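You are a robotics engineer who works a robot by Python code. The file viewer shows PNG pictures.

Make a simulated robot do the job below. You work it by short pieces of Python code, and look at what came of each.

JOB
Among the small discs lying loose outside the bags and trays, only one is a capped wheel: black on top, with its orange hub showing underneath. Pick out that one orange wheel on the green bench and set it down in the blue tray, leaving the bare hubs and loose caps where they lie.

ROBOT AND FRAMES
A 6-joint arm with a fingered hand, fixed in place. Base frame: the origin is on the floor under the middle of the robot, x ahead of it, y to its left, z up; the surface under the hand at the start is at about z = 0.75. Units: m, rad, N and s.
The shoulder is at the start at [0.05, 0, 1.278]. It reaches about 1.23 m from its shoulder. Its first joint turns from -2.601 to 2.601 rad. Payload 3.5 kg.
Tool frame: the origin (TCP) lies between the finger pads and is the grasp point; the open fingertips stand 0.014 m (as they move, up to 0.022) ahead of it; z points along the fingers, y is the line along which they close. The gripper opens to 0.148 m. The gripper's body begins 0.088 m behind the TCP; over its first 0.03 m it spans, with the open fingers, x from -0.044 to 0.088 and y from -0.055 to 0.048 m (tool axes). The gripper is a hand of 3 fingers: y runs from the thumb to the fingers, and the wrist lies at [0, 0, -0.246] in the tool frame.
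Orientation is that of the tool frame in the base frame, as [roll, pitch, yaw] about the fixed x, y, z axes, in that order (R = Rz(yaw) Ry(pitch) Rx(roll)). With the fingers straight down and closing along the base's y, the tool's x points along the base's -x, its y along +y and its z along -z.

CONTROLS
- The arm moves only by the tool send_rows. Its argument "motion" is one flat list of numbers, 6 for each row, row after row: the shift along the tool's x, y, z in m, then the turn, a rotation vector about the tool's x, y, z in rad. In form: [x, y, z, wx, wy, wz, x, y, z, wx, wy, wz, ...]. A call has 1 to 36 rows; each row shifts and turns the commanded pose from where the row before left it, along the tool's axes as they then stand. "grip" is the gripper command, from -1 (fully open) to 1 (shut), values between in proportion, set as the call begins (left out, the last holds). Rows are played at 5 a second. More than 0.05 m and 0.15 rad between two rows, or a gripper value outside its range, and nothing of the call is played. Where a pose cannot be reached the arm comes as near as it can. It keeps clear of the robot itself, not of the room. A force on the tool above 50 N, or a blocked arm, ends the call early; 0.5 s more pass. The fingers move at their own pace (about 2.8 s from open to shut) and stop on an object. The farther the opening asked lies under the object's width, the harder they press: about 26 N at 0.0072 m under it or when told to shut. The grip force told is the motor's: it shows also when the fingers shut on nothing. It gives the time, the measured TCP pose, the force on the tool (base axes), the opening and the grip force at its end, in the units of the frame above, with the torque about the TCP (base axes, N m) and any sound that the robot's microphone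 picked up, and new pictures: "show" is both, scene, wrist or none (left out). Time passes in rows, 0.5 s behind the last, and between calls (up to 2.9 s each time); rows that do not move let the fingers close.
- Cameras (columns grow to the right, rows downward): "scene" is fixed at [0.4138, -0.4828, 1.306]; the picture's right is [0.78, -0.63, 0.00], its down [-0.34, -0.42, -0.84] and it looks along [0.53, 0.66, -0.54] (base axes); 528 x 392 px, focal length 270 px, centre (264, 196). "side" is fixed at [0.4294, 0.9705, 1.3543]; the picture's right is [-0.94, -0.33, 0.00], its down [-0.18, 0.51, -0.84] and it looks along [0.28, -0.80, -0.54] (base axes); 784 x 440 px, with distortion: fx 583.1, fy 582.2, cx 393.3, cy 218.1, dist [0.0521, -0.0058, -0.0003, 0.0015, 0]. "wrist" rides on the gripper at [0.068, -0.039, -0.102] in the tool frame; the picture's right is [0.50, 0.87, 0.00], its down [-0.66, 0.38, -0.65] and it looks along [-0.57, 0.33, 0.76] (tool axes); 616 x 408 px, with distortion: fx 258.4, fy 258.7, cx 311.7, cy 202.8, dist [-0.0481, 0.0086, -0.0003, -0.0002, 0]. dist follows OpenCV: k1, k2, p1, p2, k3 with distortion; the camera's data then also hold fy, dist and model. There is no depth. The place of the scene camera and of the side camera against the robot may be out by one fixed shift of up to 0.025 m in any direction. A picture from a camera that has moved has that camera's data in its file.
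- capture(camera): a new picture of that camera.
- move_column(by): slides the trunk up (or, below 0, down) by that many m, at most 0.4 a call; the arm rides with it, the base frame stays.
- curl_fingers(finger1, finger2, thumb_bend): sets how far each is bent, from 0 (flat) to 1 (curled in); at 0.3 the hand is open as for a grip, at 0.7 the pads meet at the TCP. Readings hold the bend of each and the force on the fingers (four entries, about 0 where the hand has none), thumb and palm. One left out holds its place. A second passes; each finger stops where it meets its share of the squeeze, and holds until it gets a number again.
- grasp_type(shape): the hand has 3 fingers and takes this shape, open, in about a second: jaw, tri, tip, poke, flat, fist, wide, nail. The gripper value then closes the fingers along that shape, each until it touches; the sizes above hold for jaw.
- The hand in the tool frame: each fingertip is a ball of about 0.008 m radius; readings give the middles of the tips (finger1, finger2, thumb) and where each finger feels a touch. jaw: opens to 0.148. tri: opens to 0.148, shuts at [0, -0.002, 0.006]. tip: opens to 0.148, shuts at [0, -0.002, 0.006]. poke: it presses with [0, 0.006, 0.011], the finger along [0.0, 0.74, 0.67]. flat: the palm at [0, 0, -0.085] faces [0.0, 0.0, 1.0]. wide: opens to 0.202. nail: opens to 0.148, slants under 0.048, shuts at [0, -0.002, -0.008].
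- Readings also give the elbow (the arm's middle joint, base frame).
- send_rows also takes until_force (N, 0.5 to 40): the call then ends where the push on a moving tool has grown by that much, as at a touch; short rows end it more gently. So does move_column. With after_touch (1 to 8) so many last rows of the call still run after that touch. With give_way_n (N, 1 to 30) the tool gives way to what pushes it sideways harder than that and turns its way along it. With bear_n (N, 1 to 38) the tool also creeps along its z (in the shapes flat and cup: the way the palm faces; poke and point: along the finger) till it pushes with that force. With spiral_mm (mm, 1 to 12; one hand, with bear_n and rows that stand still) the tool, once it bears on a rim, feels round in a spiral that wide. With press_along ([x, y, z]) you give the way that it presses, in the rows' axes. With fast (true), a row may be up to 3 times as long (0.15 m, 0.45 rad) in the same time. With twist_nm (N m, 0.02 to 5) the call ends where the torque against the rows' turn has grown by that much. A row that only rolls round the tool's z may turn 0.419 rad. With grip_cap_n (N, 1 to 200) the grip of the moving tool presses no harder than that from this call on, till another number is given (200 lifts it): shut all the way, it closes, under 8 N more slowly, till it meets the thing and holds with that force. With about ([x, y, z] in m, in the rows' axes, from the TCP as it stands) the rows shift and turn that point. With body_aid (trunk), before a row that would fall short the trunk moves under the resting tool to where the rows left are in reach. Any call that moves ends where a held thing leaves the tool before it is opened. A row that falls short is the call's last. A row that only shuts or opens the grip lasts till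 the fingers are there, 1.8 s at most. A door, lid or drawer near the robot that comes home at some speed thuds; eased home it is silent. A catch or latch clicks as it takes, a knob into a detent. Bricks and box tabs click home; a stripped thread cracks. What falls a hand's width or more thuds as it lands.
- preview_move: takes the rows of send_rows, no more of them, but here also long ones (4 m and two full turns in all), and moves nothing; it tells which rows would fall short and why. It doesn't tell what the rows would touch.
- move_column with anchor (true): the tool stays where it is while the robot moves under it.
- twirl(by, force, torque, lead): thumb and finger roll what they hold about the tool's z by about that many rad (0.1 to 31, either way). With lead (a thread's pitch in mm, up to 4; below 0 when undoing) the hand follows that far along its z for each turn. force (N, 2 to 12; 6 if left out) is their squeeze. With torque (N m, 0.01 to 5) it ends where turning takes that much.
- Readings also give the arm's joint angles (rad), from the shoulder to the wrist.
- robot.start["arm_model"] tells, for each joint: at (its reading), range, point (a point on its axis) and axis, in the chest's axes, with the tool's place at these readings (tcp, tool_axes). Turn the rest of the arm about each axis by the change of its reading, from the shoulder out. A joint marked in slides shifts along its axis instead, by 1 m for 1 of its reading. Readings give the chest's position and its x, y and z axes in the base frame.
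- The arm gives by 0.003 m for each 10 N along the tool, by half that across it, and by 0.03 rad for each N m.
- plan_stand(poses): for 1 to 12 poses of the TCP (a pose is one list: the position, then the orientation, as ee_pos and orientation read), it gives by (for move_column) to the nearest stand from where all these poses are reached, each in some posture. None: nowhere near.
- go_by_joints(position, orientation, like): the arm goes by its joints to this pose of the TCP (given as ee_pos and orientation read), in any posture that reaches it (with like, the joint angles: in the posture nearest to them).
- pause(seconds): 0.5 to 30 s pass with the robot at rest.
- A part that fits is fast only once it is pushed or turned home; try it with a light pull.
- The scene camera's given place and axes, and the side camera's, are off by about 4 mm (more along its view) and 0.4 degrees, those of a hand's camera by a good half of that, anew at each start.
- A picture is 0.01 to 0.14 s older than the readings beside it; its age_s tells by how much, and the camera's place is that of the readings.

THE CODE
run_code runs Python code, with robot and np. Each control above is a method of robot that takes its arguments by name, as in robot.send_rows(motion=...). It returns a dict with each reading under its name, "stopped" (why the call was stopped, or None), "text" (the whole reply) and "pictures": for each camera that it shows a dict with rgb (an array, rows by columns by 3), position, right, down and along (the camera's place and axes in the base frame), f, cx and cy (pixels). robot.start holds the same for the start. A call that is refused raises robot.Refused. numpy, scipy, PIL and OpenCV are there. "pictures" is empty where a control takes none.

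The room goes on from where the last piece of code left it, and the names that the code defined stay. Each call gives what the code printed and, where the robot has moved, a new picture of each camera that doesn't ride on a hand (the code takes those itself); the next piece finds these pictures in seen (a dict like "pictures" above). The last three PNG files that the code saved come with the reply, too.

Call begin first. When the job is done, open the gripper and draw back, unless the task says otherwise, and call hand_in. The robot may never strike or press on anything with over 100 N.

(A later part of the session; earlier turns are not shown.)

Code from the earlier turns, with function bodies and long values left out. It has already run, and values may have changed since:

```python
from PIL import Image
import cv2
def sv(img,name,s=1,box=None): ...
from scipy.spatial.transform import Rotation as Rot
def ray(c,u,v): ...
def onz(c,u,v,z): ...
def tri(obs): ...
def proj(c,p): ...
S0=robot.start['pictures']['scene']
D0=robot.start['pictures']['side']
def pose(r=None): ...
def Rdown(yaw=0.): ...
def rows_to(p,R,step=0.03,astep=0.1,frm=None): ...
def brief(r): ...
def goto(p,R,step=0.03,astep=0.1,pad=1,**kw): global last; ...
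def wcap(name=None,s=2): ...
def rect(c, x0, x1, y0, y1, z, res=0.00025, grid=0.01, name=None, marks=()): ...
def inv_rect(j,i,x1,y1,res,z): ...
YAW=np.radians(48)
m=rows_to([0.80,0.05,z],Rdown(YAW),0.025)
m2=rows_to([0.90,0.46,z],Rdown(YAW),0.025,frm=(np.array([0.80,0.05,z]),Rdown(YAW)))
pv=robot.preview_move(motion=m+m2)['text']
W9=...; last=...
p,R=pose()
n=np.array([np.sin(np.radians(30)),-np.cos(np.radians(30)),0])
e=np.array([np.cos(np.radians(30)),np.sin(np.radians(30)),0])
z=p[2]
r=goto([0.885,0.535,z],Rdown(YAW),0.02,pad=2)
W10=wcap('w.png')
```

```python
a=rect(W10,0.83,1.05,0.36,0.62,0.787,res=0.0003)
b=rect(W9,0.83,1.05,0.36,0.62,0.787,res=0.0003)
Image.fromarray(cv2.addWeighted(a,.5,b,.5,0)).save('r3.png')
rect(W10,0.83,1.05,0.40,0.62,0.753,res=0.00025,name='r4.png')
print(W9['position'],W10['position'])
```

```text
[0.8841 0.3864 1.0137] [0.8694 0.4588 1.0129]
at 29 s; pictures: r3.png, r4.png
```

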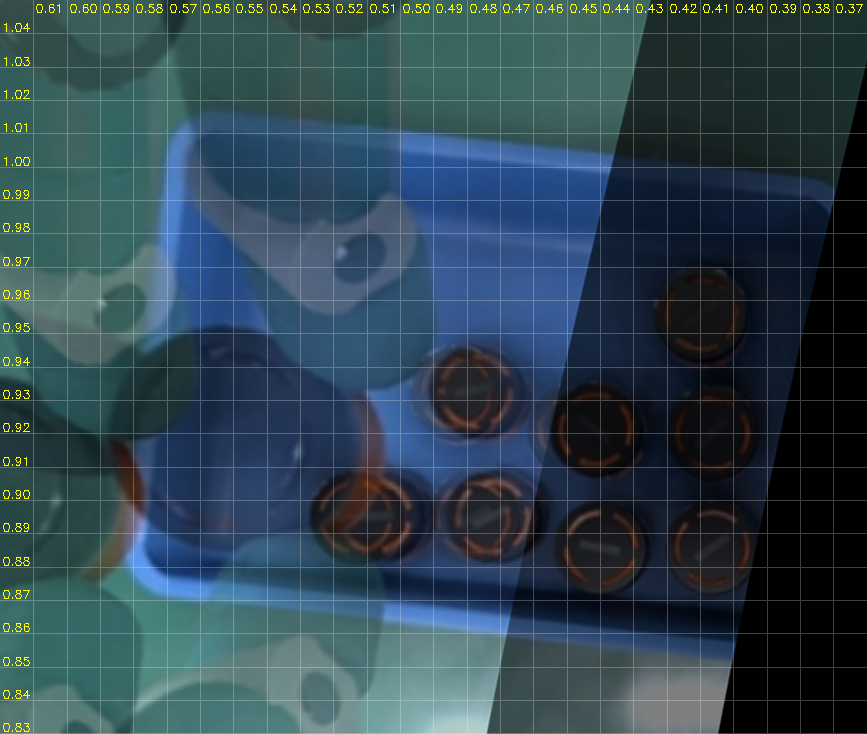

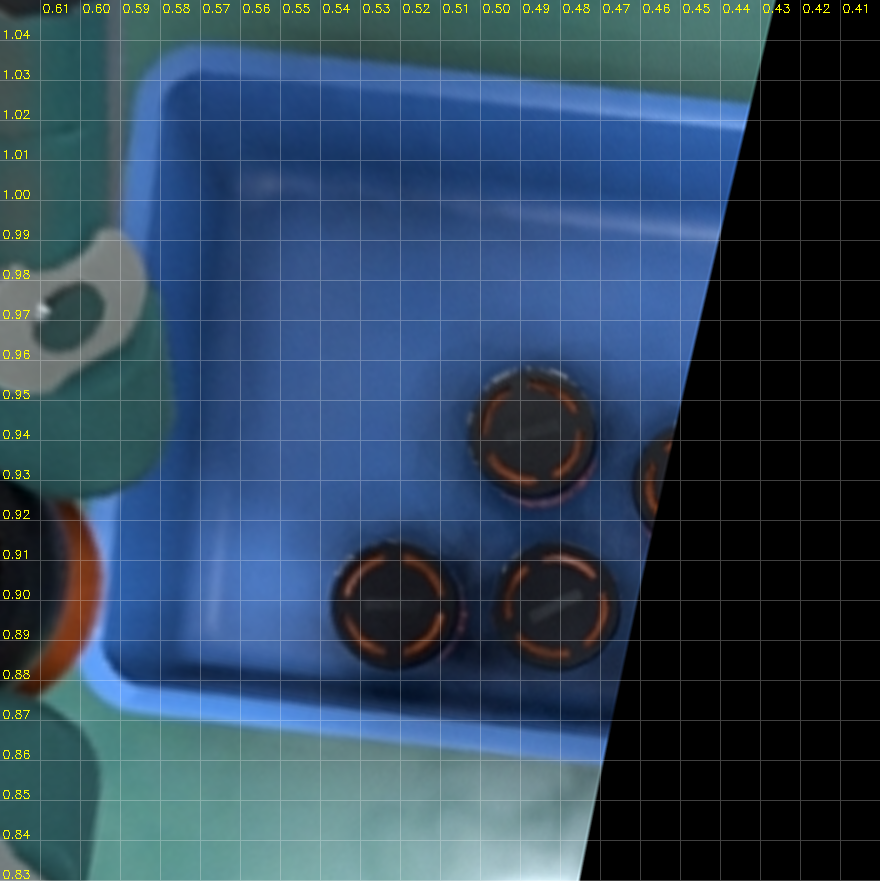

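```python
wheels=np.array([(0.937,0.486),(0.897,0.518),(0.897,0.481),(0.925,0.446),(0.887,0.445),(0.962,0.412),(0.923,0.408),(0.886,0.408)])
ang=np.arctan(0.108)
ex=np.array([np.cos(ang),-np.sin(ang)]);ey=np.array([np.sin(ang),np.cos(ang)])
walls=[(ex,ex@[1.011,0.56]),(ey,ey@[1.0,0.565]),(-ex,-ex@[0.877,0.565])]
def fingerpts(op):
    pts=[]
    for a in (30,150,270):
        e=np.array([np.cos(np.radians(a)),np.sin(np.radians(a)),0])
        ch=[(0.0205+op,0.006,0.009),(0.039+op*.9,-0.009,0.0095),(0.052+op*.6,-0.043,0.011),(0.042,-0.09,0.012)]
        for A,B in zip(ch[:-1],ch[1:]):
            for t in np.linspace(0,1,5):
                q=np.array(A)*(1-t)+np.array(B)*t
                pts.append([*(e*q[0]+[0,0,q[1]]),q[2]])
    return np.array(pts)
FP=np.vstack([fingerpts(0),fingerpts(0.005)])
def place_pose(x,y,yaw,rmax=0.992):
    v=np.array([x-0.05,y]);rr=np.linalg.norm(v);u=v/rr
    t=np.arcsin(max(0,rr-rmax)/(0.246+0.0166))
    R=Rot.from_rotvec(np.array([u[1],-u[0],0])*t)*Rdown(yaw)
    base=np.array([x,y,0.752+0.0155*np.sin(t)])
    return base-R.apply([0,0,0.0166]),R,t
def clear(x,y,yaw,detail=False):
    p,R,t=place_pose(x,y,yaw)
    P=p+R.apply(FP[:,:3]);rad=FP[:,3]
    out=[]
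    for nrm,dd in walls:
        zz=P[:,2]
        h=dd-0.007*np.clip((0.787-zz)/0.035,0,1)-P[:,:2]@nrm
        d=np.where(zz>0.787,np.hypot(np.maximum(h,0),zz-0.787),h)-rad
        out.append(d.min())
    for wv in wheels[:4]:
        h=np.maximum(np.linalg.norm(P[:,:2]-wv,axis=1)-0.0155,0)
        out.append(min((np.hypot(h,np.maximum(P[:,2]-0.770,0))-rad).min(),np.linalg.norm(wv-[x,y])-0.031-0.002))
    if detail: return np.round(out,4),np.degrees(t),(P[:,2]-rad).min()
    return min(out)
res=[]
for x in np.arange(0.90,0.98,0.004):
    for y in np.arange(0.44,0.555,0.004):
        if np.linalg.norm(wheels-[x,y],axis=1).min()<0.034: continue
        for yw in range(-30,90,6):
            res.append((clear(x,y,np.radians(yw)),x,y,yw))
res.sort(reverse=True)
for q in res[:12]: print(np.round(q,4),clear(q[1],q[2],np.radians(q[3]),True))
```

```text
[5.40e-03 9.68e-01 5.24e-01 1.20e+01] (array([0.0071, 0.0073, 0.0237, 0.0094, 0.0054, 0.0335, 0.0315]), np.float64(14.336520779751332), np.float64(0.7528598682151707))
[4.80e-03 9.68e-01 5.28e-01 6.00e+00] (array([0.0048, 0.0069, 0.0247, 0.0061, 0.0115, 0.0416, 0.0291]), np.float64(14.784810839792852), np.float64(0.7533709310014046))
[4.40e-03 9.72e-01 5.24e-01 1.80e+01] (array([0.0071, 0.0045, 0.0253, 0.0163, 0.0044, 0.0298, 0.039 ]), np.float64(15.120656014814845), np.float64(0.7523029065926081))
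[4.10e-03 9.68e-01 5.24e-01 6.00e+00] (array([0.0041, 0.0105, 0.0254, 0.0059, 0.0092, 0.0383, 0.0271]), np.float64(14.336520779751332), np.float64(0.7533714475448603))
[4.00e-03 9.76e-01 5.24e-01 1.80e+01] (array([0.004 , 0.0046, 0.0282, 0.0178, 0.0067, 0.0309, 0.0419]), np.float64(15.908537670222385), np.float64(0.7522080601914206))
[3.90e-03 9.72e-01 5.24e-01 1.20e+01] (array([0.0039, 0.0073, 0.0265, 0.0131, 0.0076, 0.0346, 0.0343]), np.float64(15.120656014814845), np.float64(0.7527918748441564))
[3.90e-03 9.72e-01 5.28e-01 1.20e+01] (array([0.0047, 0.0039, 0.0257, 0.0134, 0.0093, 0.038 , 0.0361]), np.float64(15.569115895035434), np.float64(0.7527737248443718))
[3.80e-03 9.68e-01 5.28e-01 1.20e+01] (array([0.0078, 0.0038, 0.023 , 0.0097, 0.0074, 0.0369, 0.0334]), np.float64(14.784810839792852), np.float64(0.7528422943067821))
[3.70e-03 9.64e-01 5.28e-01 1.20e+01] (array([0.0112, 0.0037, 0.0203, 0.0062, 0.005 , 0.036 , 0.0308]), np.float64(14.00417392071738), np.float64(0.7529078903165723))
[3.60e-03 9.72e-01 5.20e-01 1.80e+01] (array([0.0064, 0.008 , 0.0261, 0.0136, 0.0036, 0.0266, 0.0375]), np.float64(14.675714683089362), np.float64(0.7523367606906558))
[3.60e-03 9.68e-01 5.20e-01 1.20e+01] (array([0.0064, 0.0109, 0.0244, 0.009 , 0.0036, 0.0301, 0.0299]), np.float64(13.891691452966695), np.float64(0.7528775123951404))
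[3.50e-03 9.68e-01 5.32e-01 6.00e+00] (array([0.0056, 0.0035, 0.024 , 0.0063, 0.0139, 0.0449, 0.0309]), np.float64(15.236595813370498), np.float64(0.7533706387530335))
at 29 s; pictures: none, as the robot has not moved
```

```python
PT,RT,t=place_pose(0.968,0.524,np.radians(11))
print(PT,RT.as_euler('xyz'),np.degrees(t))
def rows_wrist(pxy,R,step=0.015,astep=0.06):
    p0,R0=pose()
    w0=p0+R0.apply([0,0,-0.246])
    w1=np.array([pxy[0],pxy[1],0])+R.apply([0,0,-0.246]); w1[2]=w0[2]
    rv=(R0.inv()*R).as_rotvec()
    n=int(max(1,np.ceil(np.linalg.norm(w1-w0)/step),np.ceil(np.linalg.norm(rv)/astep)))
    rows=[];pc,Rc=p0,R0
    for i in range(1,n+1):
        Rn=R0*Rot.from_rotvec(rv*i/n); pn=w0+(w1-w0)*i/n+Rn.apply([0,0,0.246])
        rows+=list(Rc.inv().apply(pn-pc))+list((Rc.inv()*Rn).as_rotvec()); pc,Rc=pn,Rn
    return [float(x) for x in rows]
m=rows_wrist(PT,RT)
pv=robot.preview_move(motion=m)['text'];print(len(m)/6,pv)
if 'every row' in pv:
    last=robot.send_rows(motion=m+[0.]*12); print(last['text'])
    last=robot.move_column(by=-0.08); brief(last)
    W11=wcap('w.png')
    rect(W11,0.86,1.05,0.43,0.62,0.770,res=0.00025,name='r4.png',marks=[(0.968,0.524,0.0155)]+[(a,b,0.015) for a,b in wheels])
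```

```text
[0.96443019 0.52196233 0.7719211 ] [ 3.05975892  0.23672484 -2.95934332] 14.336520779751332
12.0 every row is in reach
fingertips at the last pose, as now bent (base frame): [[0.947, 0.528, 0.909], [0.983, 0.534, 0.918], [0.971, 0.502, 0.911]]
time: 32.1
ee_pos: [0.9655, 0.5204, 0.9184]
orientation: [3.062, 0.235, -2.962]
ft_force: [0.3, 0.1, 0.6]
mean force: [0.33, 0.16, 0.34]
wrist_torque: [0.03, -0.01, -0.02]
opening: 0.0259
gripper_force: 7.7
shape: tri
bend: [0.63, 0.63, 0.63]
finger forces: [7.8, 6.6, 0.0, 0.0, 7.8, 0.0]
fingertips: [[0.0181, 0.0097, 0.006], [-0.019, 0.01, 0.0065], [-0.0001, -0.0199, 0.0064]]
touch: [[0.0139, 0.0067, 0.0056], [-0.0131, 0.0089, 0.006], [0.0003, -0.0146, 0.0058]]
joint angles: [-0.518, 0.0, 0.276, 0.276, -0.002, -1.323, -1.243]
elbow: [0.8272, 0.4431, 1.1584]
joints allow a turn about the tool's z of: [4.189, -1.745]
trunk travel left (down, up): [-0.673, 0.297]
chest position: [0.0005, 0.0001, 1.1581]
chest axes: [[1.0, 0.0, -0.0001], [0.0, 1.0, -0.0001], [0.0001, 0.0001, 1.0]]
stopped None | time 33.6 | ee_pos [0.9658, 0.5215, 0.8393] | orientation [3.062, 0.236, -2.96] | ft_force [0.4, 0.9, 0.0] | opening 0.0259 | gripper_force 7.4 | finger forces [7.9, 6.5, 0.1, 0.0, 7.8, 0.0] | fingertips [[0.0181, 0.0097, 0.006], [-0.019, 0.01, 0.0065], [-0.0001, -0.0199, 0.0064]] |
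at 34 s; pictures: scene, side, w.png, r4.png
```

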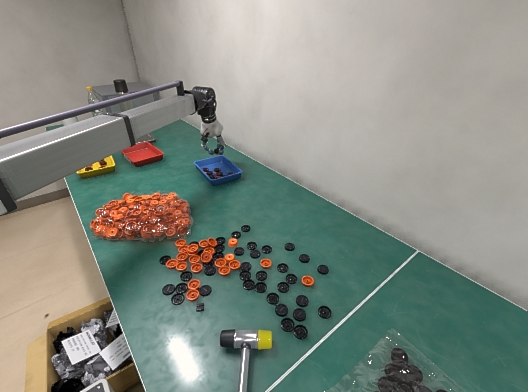

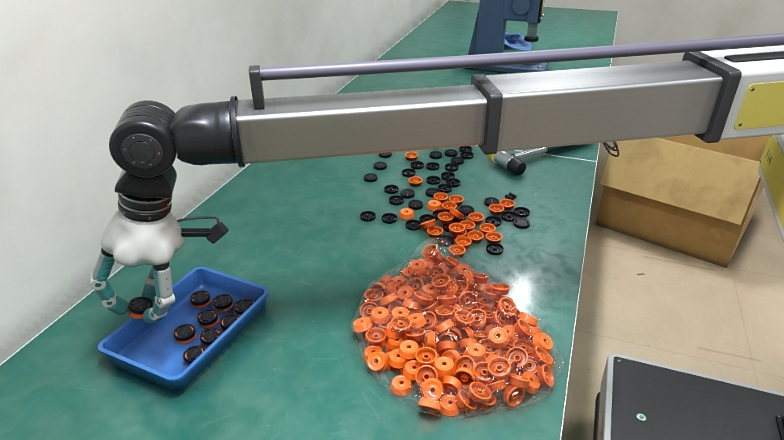

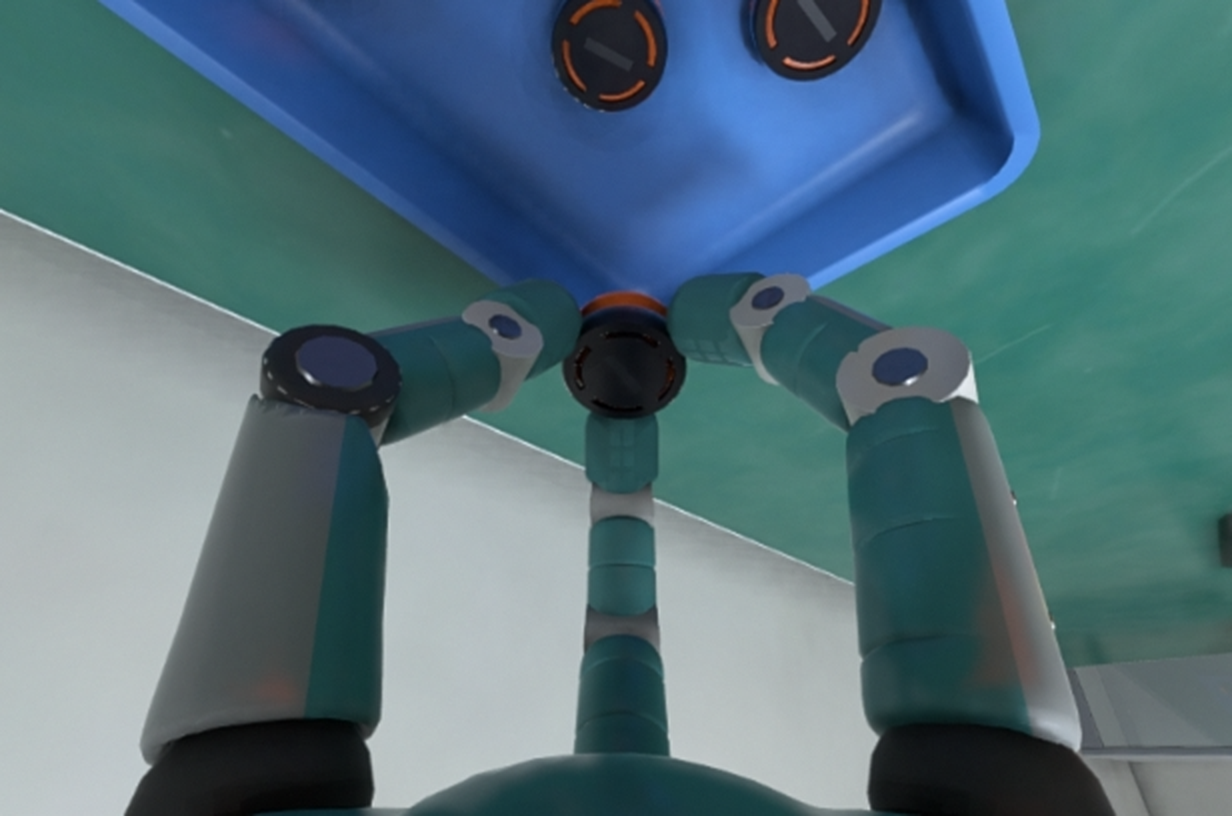

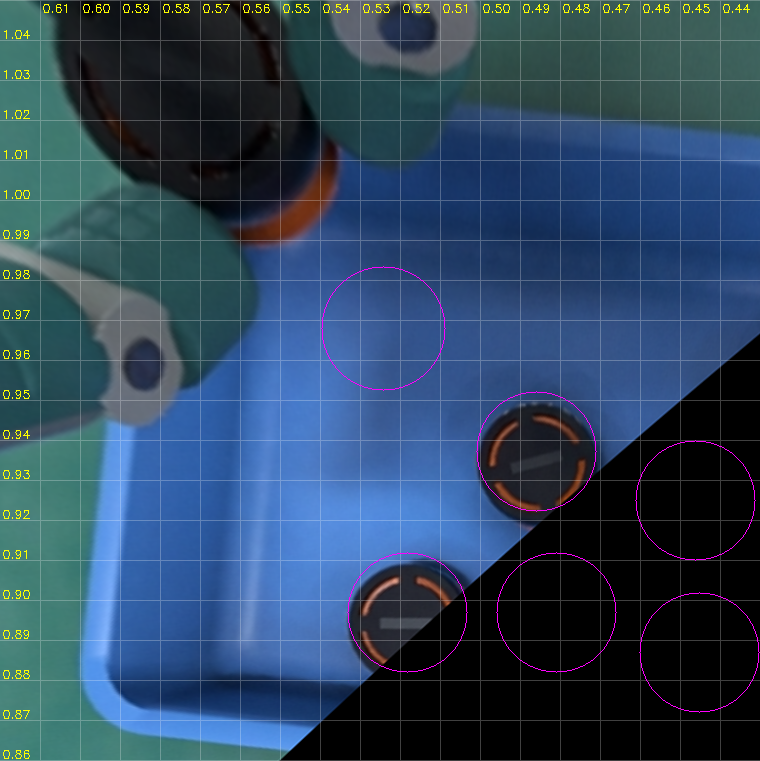

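```python
rect(W11,0.86,1.05,0.43,0.62,0.787,res=0.00025,name='r4.png')
m=rows_wrist(PT+[-0.0025,0,0],RT)
last=robot.send_rows(motion=m+[0.]*12); brief(last)
last=robot.move_column(by=0.790-pose()[0][2],until_force=2.5); brief(last)
W12=wcap('w.png')
c=robot.capture(camera='side')['pictures']['side']; sv(c['rgb'],'si.png',5,(70,230,280,400))
```

```text
stopped None | time 34.2 | ee_pos [0.9617, 0.5214, 0.8388] | orientation [3.062, 0.235, -2.96] | ft_force [0.3, -1.0, 0.6] | opening 0.0262 | gripper_force 6.9 | finger forces [7.2, 6.5, 0.1, 0.0, 7.5, 0.0] | fingertips [[0.0181, 0.0097, 0.006], [-0.019, 0.01, 0.0065], [-0.0001, -0.0199, 0.0064]] | 
stopped None | time 37.8 | ee_pos [0.9623, 0.5211, 0.79] | orientation [3.062, 0.235, -2.96] | ft_force [0.4, 0.1, -0.2] | opening 0.0262 | gripper_force 7.4 | finger forces [7.0, 6.8, 0.0, 0.0, 6.7, 0.2] | fingertips [[0.0173, 0.0122, 0.0062], [-0.019, 0.0105, 0.0058], [-0.0001, -0.0199, 0.0064]] |
at 38 s; pictures: scene, side, r4.png, w.png, si.png
```

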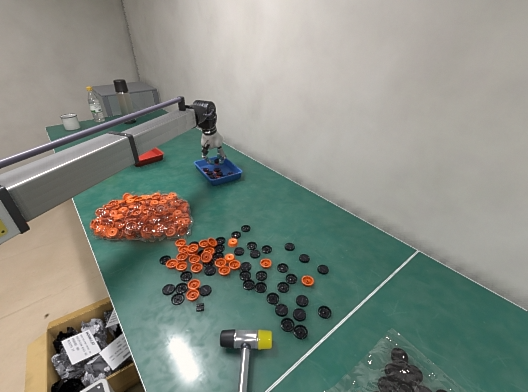

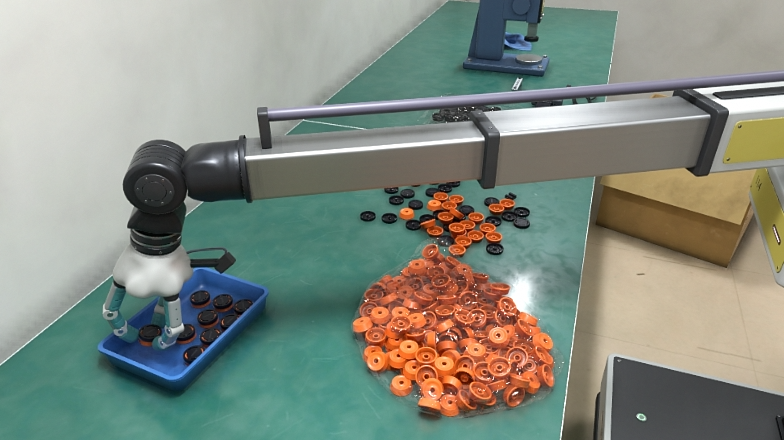

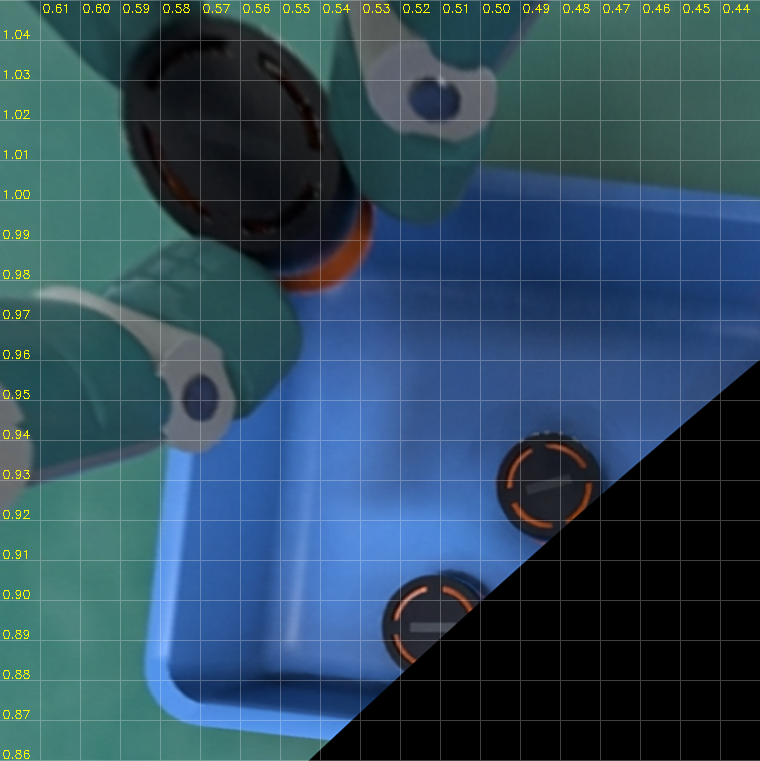

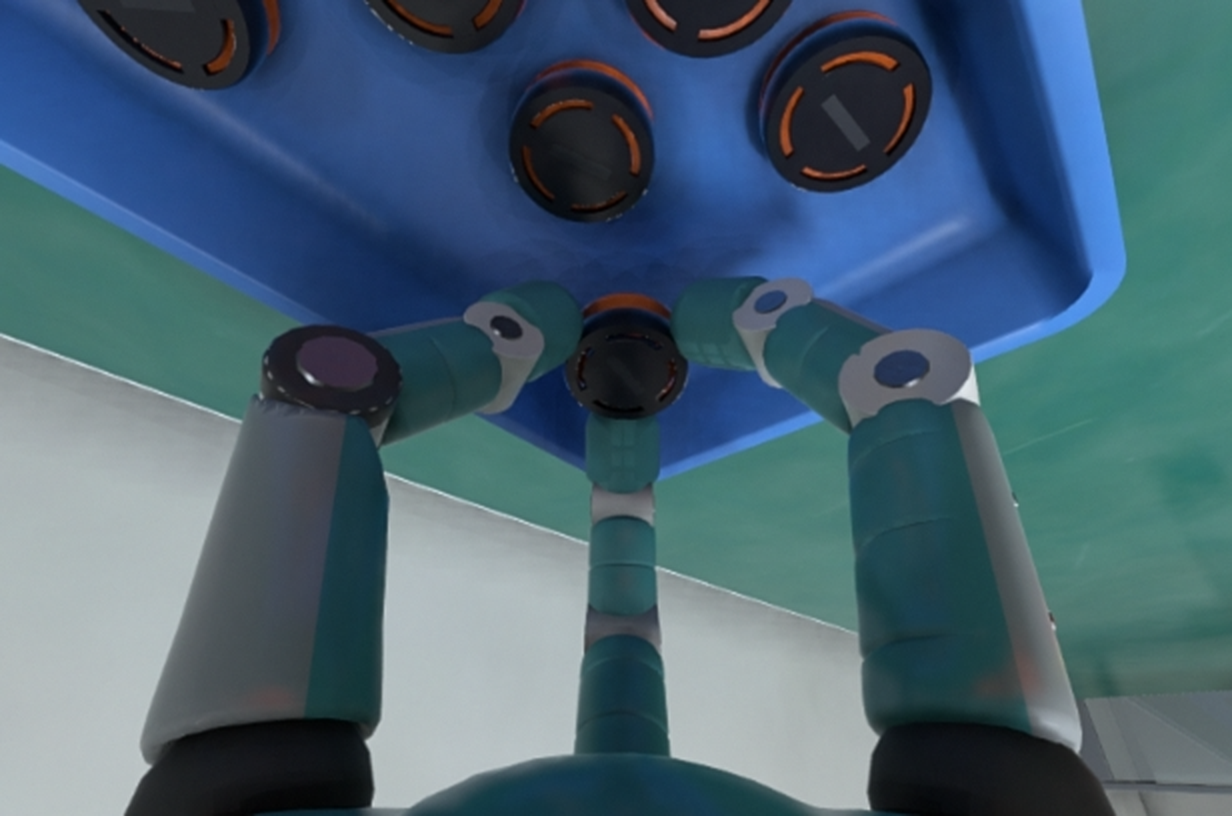

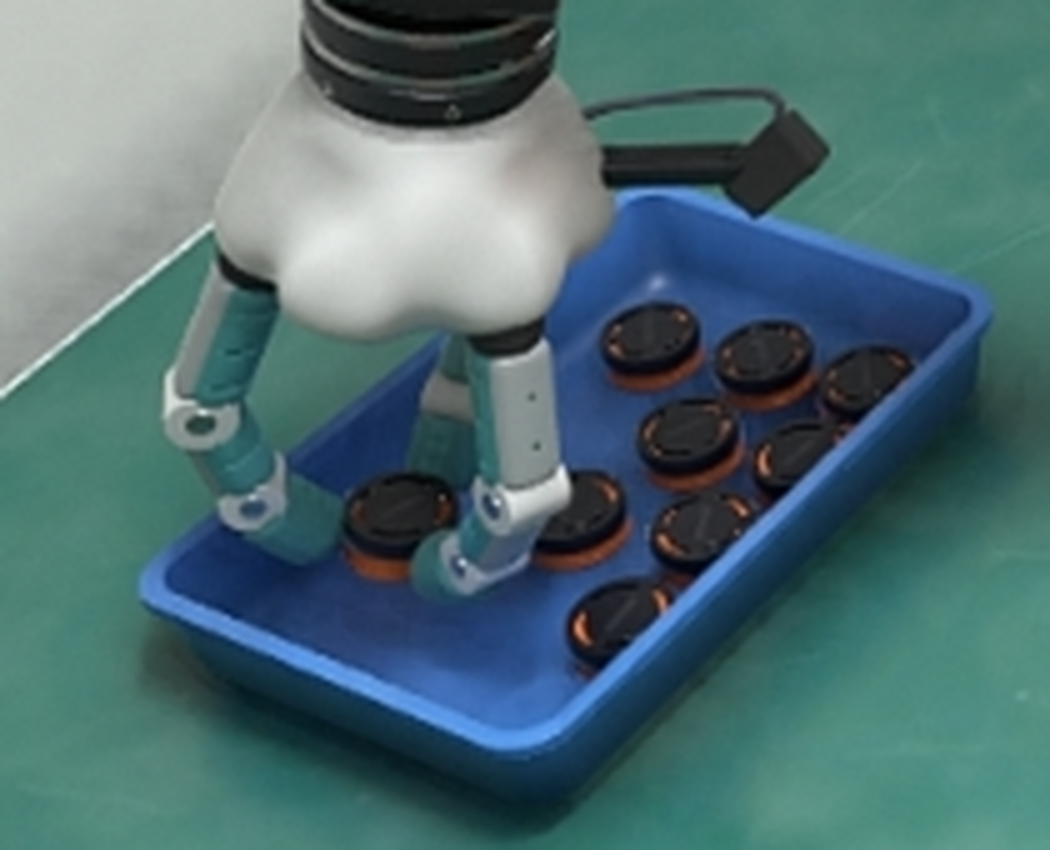

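```python
last=robot.move_column(by=-0.014,until_force=2.2); brief(last)
if not last['stopped']:
    for i in range(4):
        last=robot.move_column(by=-0.002,until_force=2.2); brief(last)
        if last['stopped'] or last['ft_force'][2]>2.0: break
last=robot.pause(seconds=0.6)
print(last['text'])
W13=wcap('w.png')
c=robot.capture(camera='side')['pictures']['side']; sv(c['rgb'],'si.png',5,(70,230,280,400))
```

```text
stopped None | time 39.1 | ee_pos [0.9618, 0.5209, 0.7764] | orientation [3.062, 0.235, -2.96] | ft_force [0.5, -0.3, -0.3] | opening 0.0261 | gripper_force 7.3 | finger forces [7.0, 6.5, 0.0, 0.0, 6.9, 0.0] | fingertips [[0.0173, 0.0122, 0.0062], [-0.0181, 0.0104, 0.0056], [-0.0001, -0.0199, 0.0064]] | 
stopped None | time 39.9 | ee_pos [0.9612, 0.5207, 0.7734] | orientation [3.062, 0.235, -2.96] | ft_force [-0.2, -0.2, -0.2] | opening 0.0261 | gripper_force 7.3 | finger forces [7.2, 6.4, 0.0, 0.0, 6.8, 0.0] | fingertips [[0.0173, 0.0122, 0.0062], [-0.0181, 0.0104, 0.0056], [-0.0001, -0.0199, 0.0064]] | 
stopped None | time 40.5 | ee_pos [0.961, 0.5197, 0.7737] | orientation [3.062, 0.236, -2.96] | ft_force [-0.2, 0.1, -0.4] | opening 0.0261 | gripper_force 7.5 | finger forces [7.1, 6.4, 0.1, 0.0, 6.8, 0.0] | fingertips [[0.0173, 0.0122, 0.0062], [-0.0181, 0.0104, 0.0056], [-0.0001, -0.0199, 0.0064]] | 
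stopped the force on the tool changed by as much as was asked; the commanded pose is now the measured one | time 41.4 | ee_pos [0.9601, 0.5209, 0.7721] | orientation [3.062, 0.235, -2.96] | ft_force [0.2, -0.4, 3.3] | opening 0.0258 | gripper_force 7.1 | finger forces [9.9, 7.0, 0.0, 0.0, 7.1, 0.0] | fingertips [[0.0173, 0.0122, 0.0062], [-0.018, 0.0111, 0.0062], [-0.0001, -0.0199, 0.0064]] | 
time: 42.0
ee_pos: [0.96, 0.521, 0.772]
orientation: [3.062, 0.235, -2.96]
ft_force: [-0.1, 0.7, 4.6]
mean force: [0.3, 0.09, 3.5]
wrist_torque: [-0.02, 0.02, 0.02]
opening: 0.0258
gripper_force: 7.2
shape: tri
bend: [0.63, 0.63, 0.63]
finger forces: [10.5, 7.0, 0.0, 0.0, 7.4, 0.1]
fingertips: [[0.0173, 0.0122, 0.0062], [-0.018, 0.0111, 0.0062], [-0.0001, -0.0199, 0.0064]]
touch: [[0.015, 0.0065, 0.0077], [-0.0141, 0.0076, 0.007], [-0.0002, -0.0148, 0.0065]]
joint angles: [-0.52, 0.0, 0.274, 0.274, -0.002, -1.323, -1.241]
elbow: [0.8201, 0.4423, 1.0092]
trunk travel left (down, up): [-0.526, 0.444]
chest position: [-0.0012, 0.001, 1.0096]
chest axes: [[1.0, 0.0, 0.0003], [0.0, 1.0, 0.0001], [-0.0003, -0.0001, 1.0]]
at 42 s; pictures: scene, side, w.png, si.png
```

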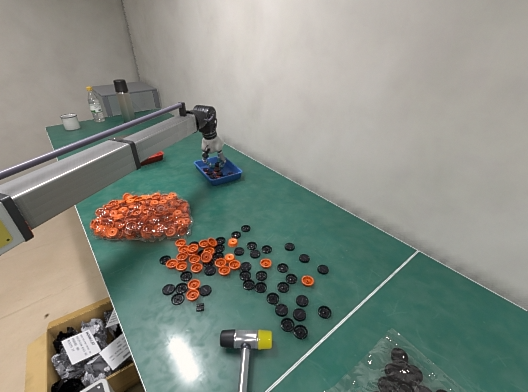

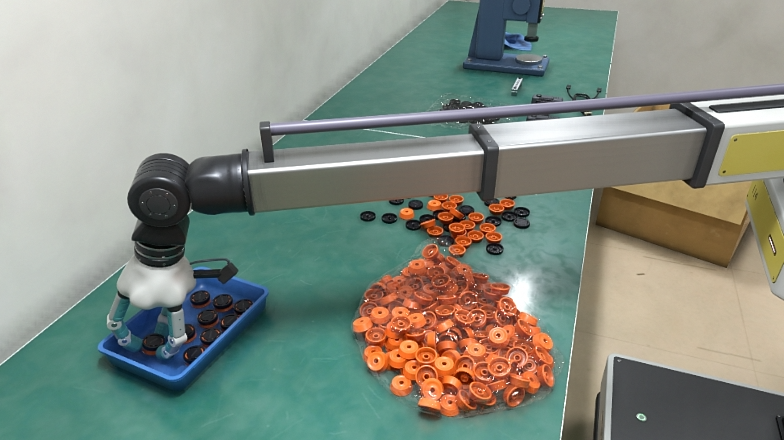

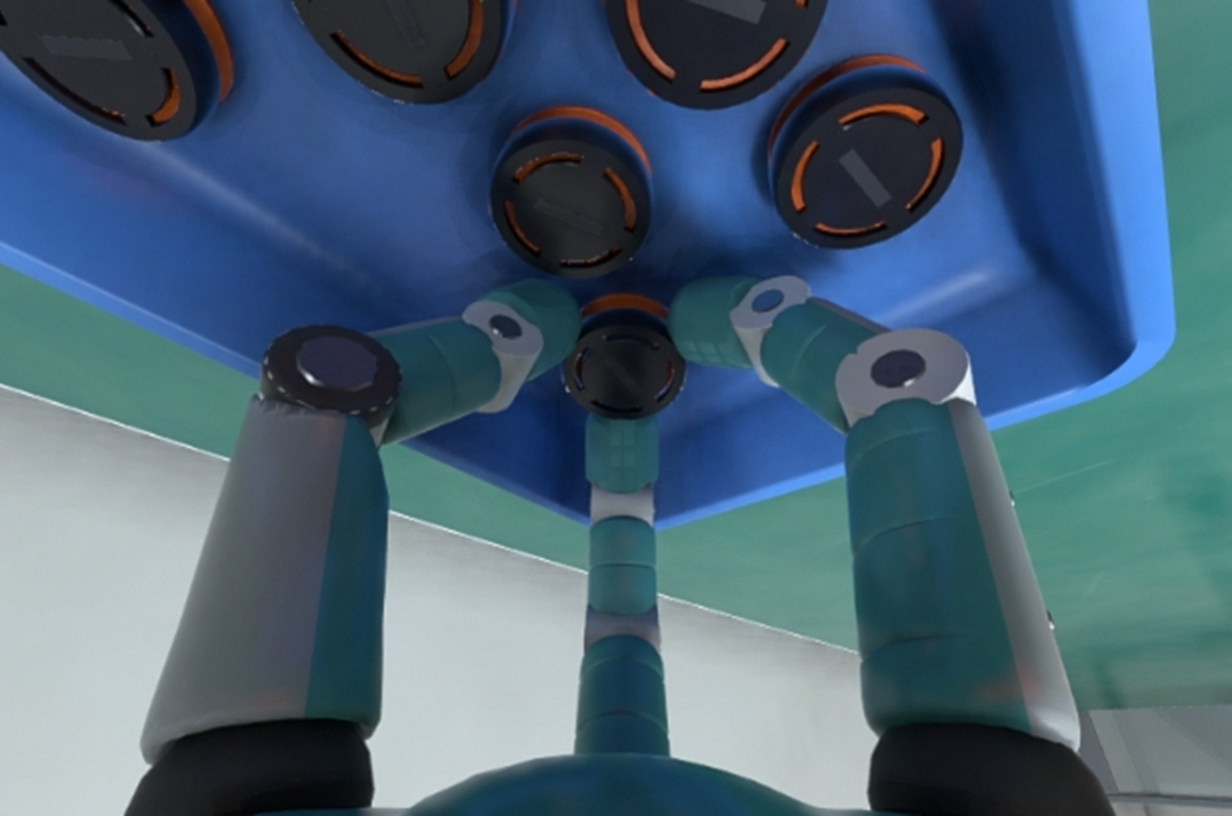

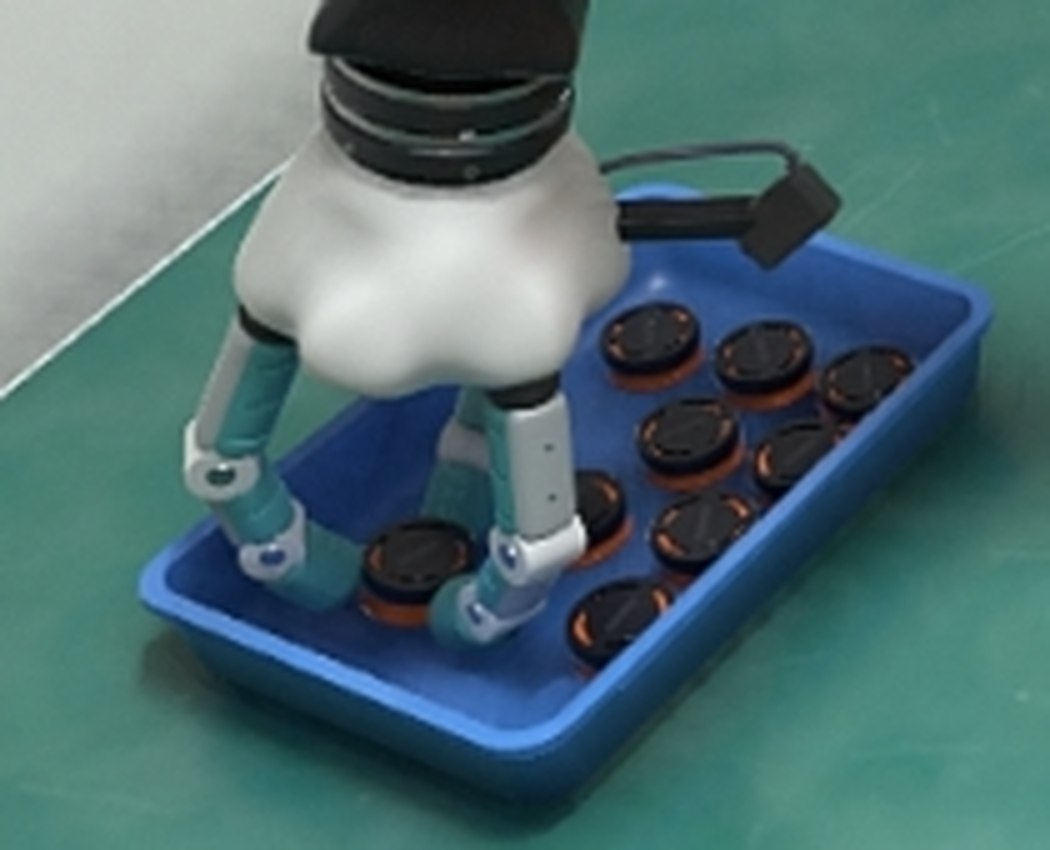

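```python
last=robot.move_column(by=0.001); brief(last)
last=robot.send_rows(motion=[0.]*6*5,grip=1-2*0.039/0.148); print(last['text'])
W14=wcap('w.png')
c=robot.capture(camera='side')['pictures']['side']; sv(c['rgb'],'si.png',5,(70,230,280,400))
```

```text
stopped None | time 42.5 | ee_pos [0.9603, 0.5218, 0.773] | orientation [3.062, 0.235, -2.96] | ft_force [-0.6, -0.8, 0.3] | opening 0.0257 | gripper_force 7.0 | finger forces [7.3, 6.4, 0.0, 0.0, 6.5, 0.0] | fingertips [[0.0189, 0.0115, 0.006], [-0.0179, 0.011, 0.0059], [-0.0001, -0.0199, 0.0064]] | 
time: 44.8
ee_pos: [0.9609, 0.5209, 0.7741]
orientation: [3.059, 0.235, -2.96]
ft_force: [-0.9, 0.0, 4.6]
mean force: [0.19, -0.06, 1.59]
wrist_torque: [0.04, 0.1, 0.02]
opening: 0.0383
gripper_force: 0.0
shape: tri
bend: [0.59, 0.59, 0.6]
finger forces: [4.8, 0.1, 0.0, 0.0, 0.0, 0.1]
fingertips: [[0.0248, 0.0145, 0.0057], [-0.0239, 0.0139, 0.006], [0.0, -0.0272, 0.0055]]
touch: [[0.0247, 0.0085, 0.0154], -, -]
joint angles: [-0.52, 0.0, 0.274, 0.274, 0.0, -1.325, -1.241]
elbow: [0.8254, 0.4434, 1.0123]
joints allow a turn about the tool's z of: [4.189, -1.745]
trunk travel left (down, up): [-0.527, 0.443]
chest position: [-0.0007, -0.0002, 1.0127]
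chest axes: [[1.0, 0.0001, 0.0005], [-0.0001, 1.0, 0.0001], [-0.0005, -0.0001, 1.0]]
at 45 s; pictures: scene, side, w.png, si.png
```

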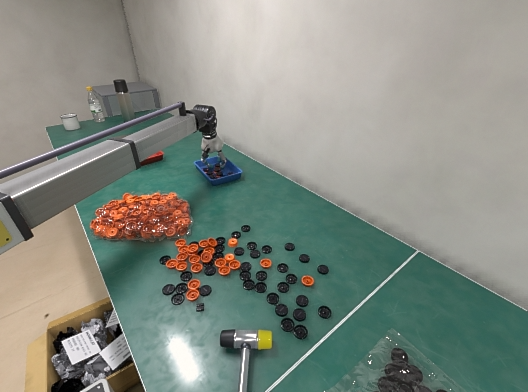

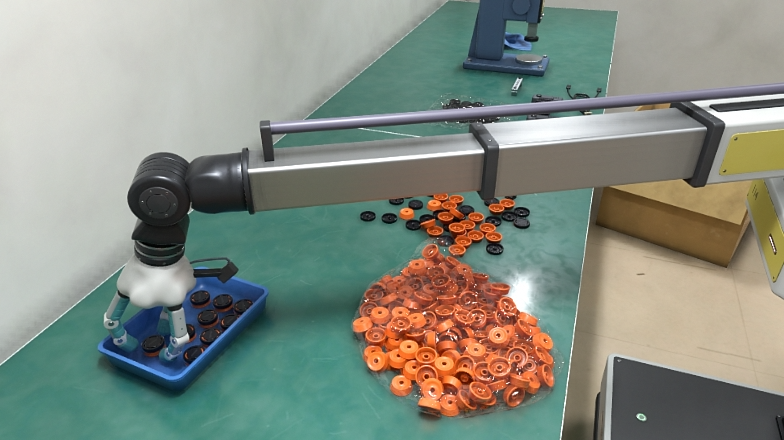

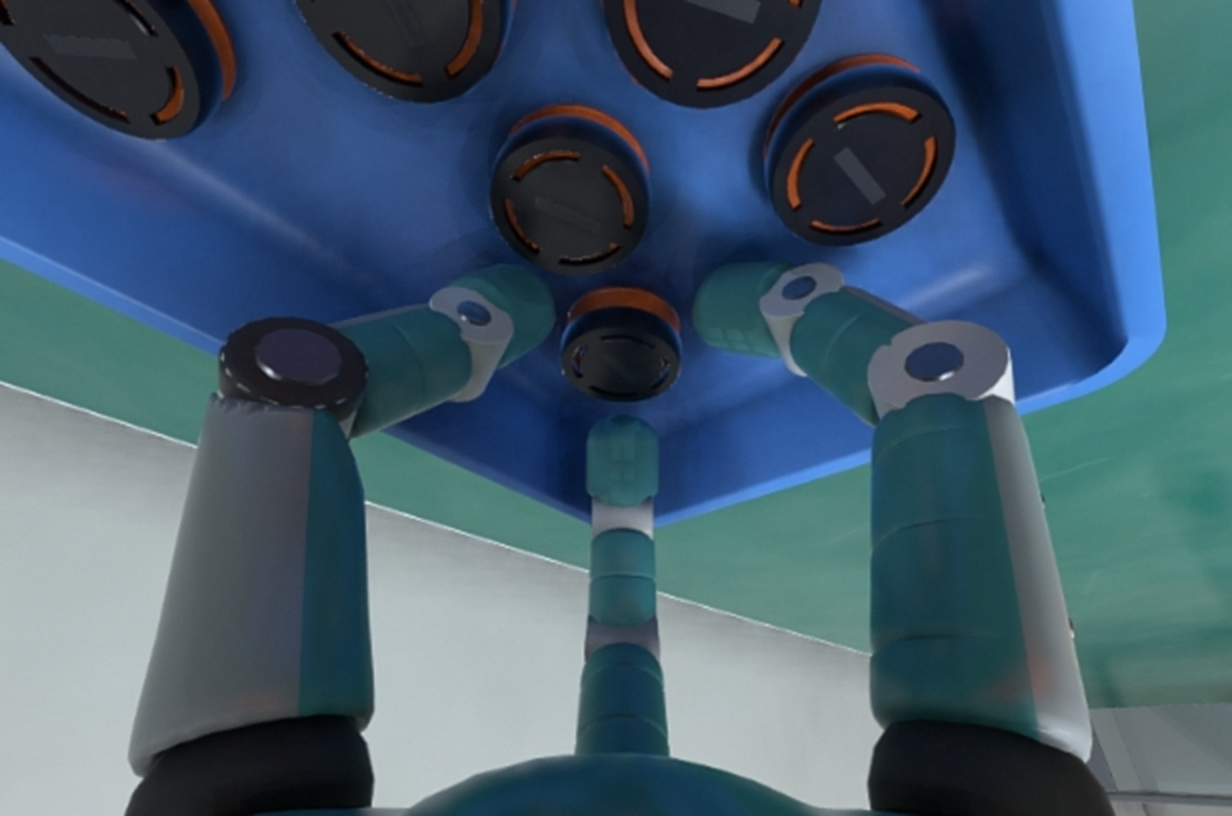

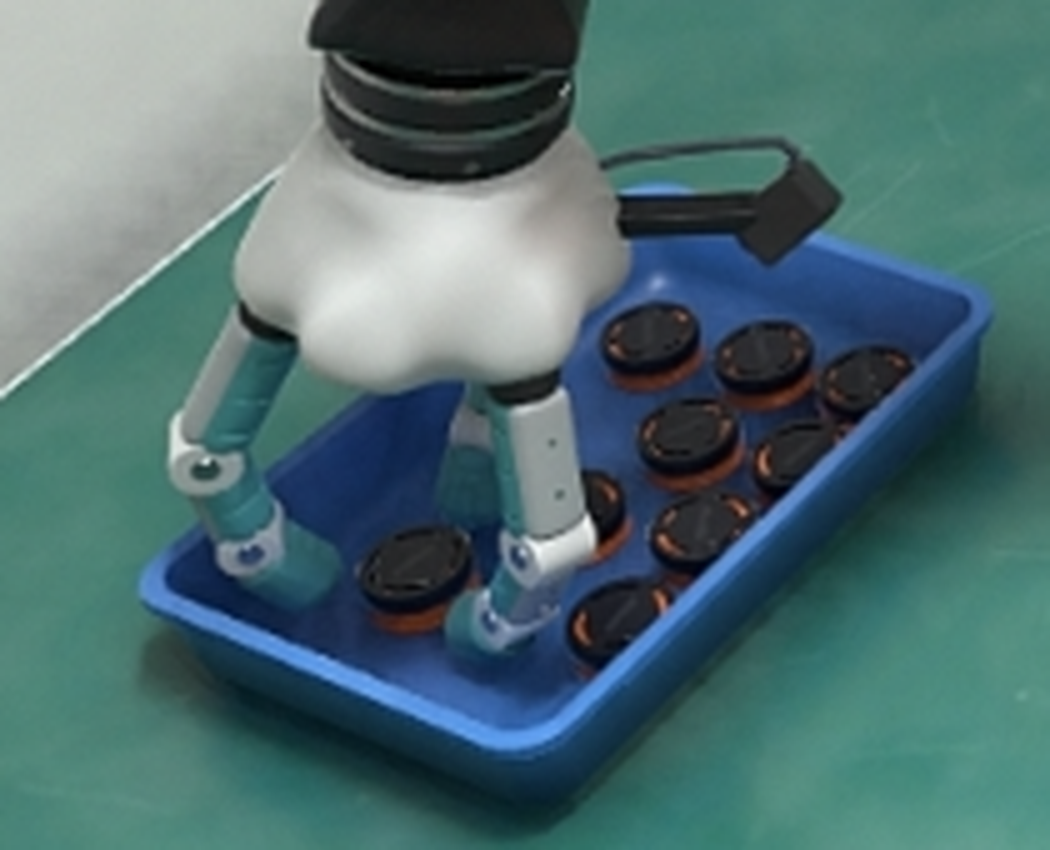

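```python
last=robot.move_column(by=0.02); brief(last)
last=robot.move_column(by=0.15); brief(last)
m=rows_wrist([0.89,0.45],Rdown(np.radians(30)),step=0.02)
last=robot.send_rows(motion=m+[0.]*12,grip=-1); brief(last)
W15=wcap('w.png')
last=robot.move_column(by=1.033-pose()[0][2]); brief(last)
m=rows_wrist([0.7126,-0.0057],Rdown(0),step=0.03)
last=robot.send_rows(motion=m+[0.]*12); brief(last)
c=robot.capture(camera='side')['pictures']['side']; s=robot.capture(camera='scene')['pictures']['scene']
def pair(a,b,box,sc):
    x0,y0,x1,y1=box
    return cv2.resize(np.hstack([a['rgb'][y0:y1,x0:x1],b['rgb'][y0:y1,x0:x1]]).astype(np.uint8),None,fx=sc,fy=sc,interpolation=cv2.INTER_CUBIC)
Image.fromarray(np.vstack([pair(D0,c,(80,250,300,400),3.5),pair(D0,c,(340,130,560,270),3.5)])).save('cmp.png')
Image.fromarray(pair(S0,s,(140,210,350,360),3.5)).save('cmp2.png')
```

```text
stopped None | time 45.8 | ee_pos [0.9621, 0.5205, 0.7928] | orientation [3.06, 0.234, -2.961] | ft_force [-0.4, 1.1, -0.2] | opening 0.0386 | gripper_force 0.1 | finger forces [0.1, 0.1, 0.0, 0.0, 0.0, 0.0] | fingertips [[0.0248, 0.0145, 0.0057], [-0.0239, 0.0139, 0.006], [0.0, -0.0272, 0.0055]] | 
stopped None | time 48.1 | ee_pos [0.9605, 0.5209, 0.9438] | orientation [3.06, 0.234, -2.961] | ft_force [0.1, -0.2, 1.1] | opening 0.0381 | gripper_force 0.1 | finger forces [0.0, 0.0, 0.0, 0.0, 0.0, 0.1] | fingertips [[0.0248, 0.0145, 0.0057], [-0.0239, 0.0139, 0.006], [0.0, -0.0272, 0.0055]] | 
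stopped None | time 50.2 | ee_pos [0.8911, 0.4501, 0.935] | orientation [-3.141, 0.001, -2.618] | ft_force [0.0, -0.1, 0.4] | opening 0.1472 | gripper_force 0.1 | finger forces [0.2, 0.0, 0.1, 0.0, 0.1, 0.0] | fingertips [[0.0712, 0.0413, 0.0058], [-0.0716, 0.0415, 0.0059], [0.0003, -0.0814, 0.0057]] | 
stopped None | time 51.9 | ee_pos [0.8909, 0.45, 1.0329] | orientation [-3.141, 0.002, -2.618] | ft_force [-0.1, 0.8, 0.7] | opening 0.1478 | gripper_force 0.1 | finger forces [0.0, 0.1, 0.0, 0.0, 0.0, 0.0] | fingertips [[0.0712, 0.0413, 0.0058], [-0.0716, 0.0415, 0.0059], [-0.0002, -0.0814, 0.006]] | 
stopped None | time 56.1 | ee_pos [0.7123, -0.0059, 1.035] | orientation [-3.14, 0.0, -3.137] | ft_force [0.4, -0.1, 0.4] | opening 0.1478 | gripper_force 0.0 | finger forces [0.0, 0.1, 0.0, 0.0, 0.0, 0.1] | fingertips [[0.0712, 0.0413, 0.0058], [-0.0716, 0.0415, 0.0059], [-0.0002, -0.0814, 0.006]] |
at 56 s; pictures: scene, side, w.png, cmp.png, cmp2.png
```

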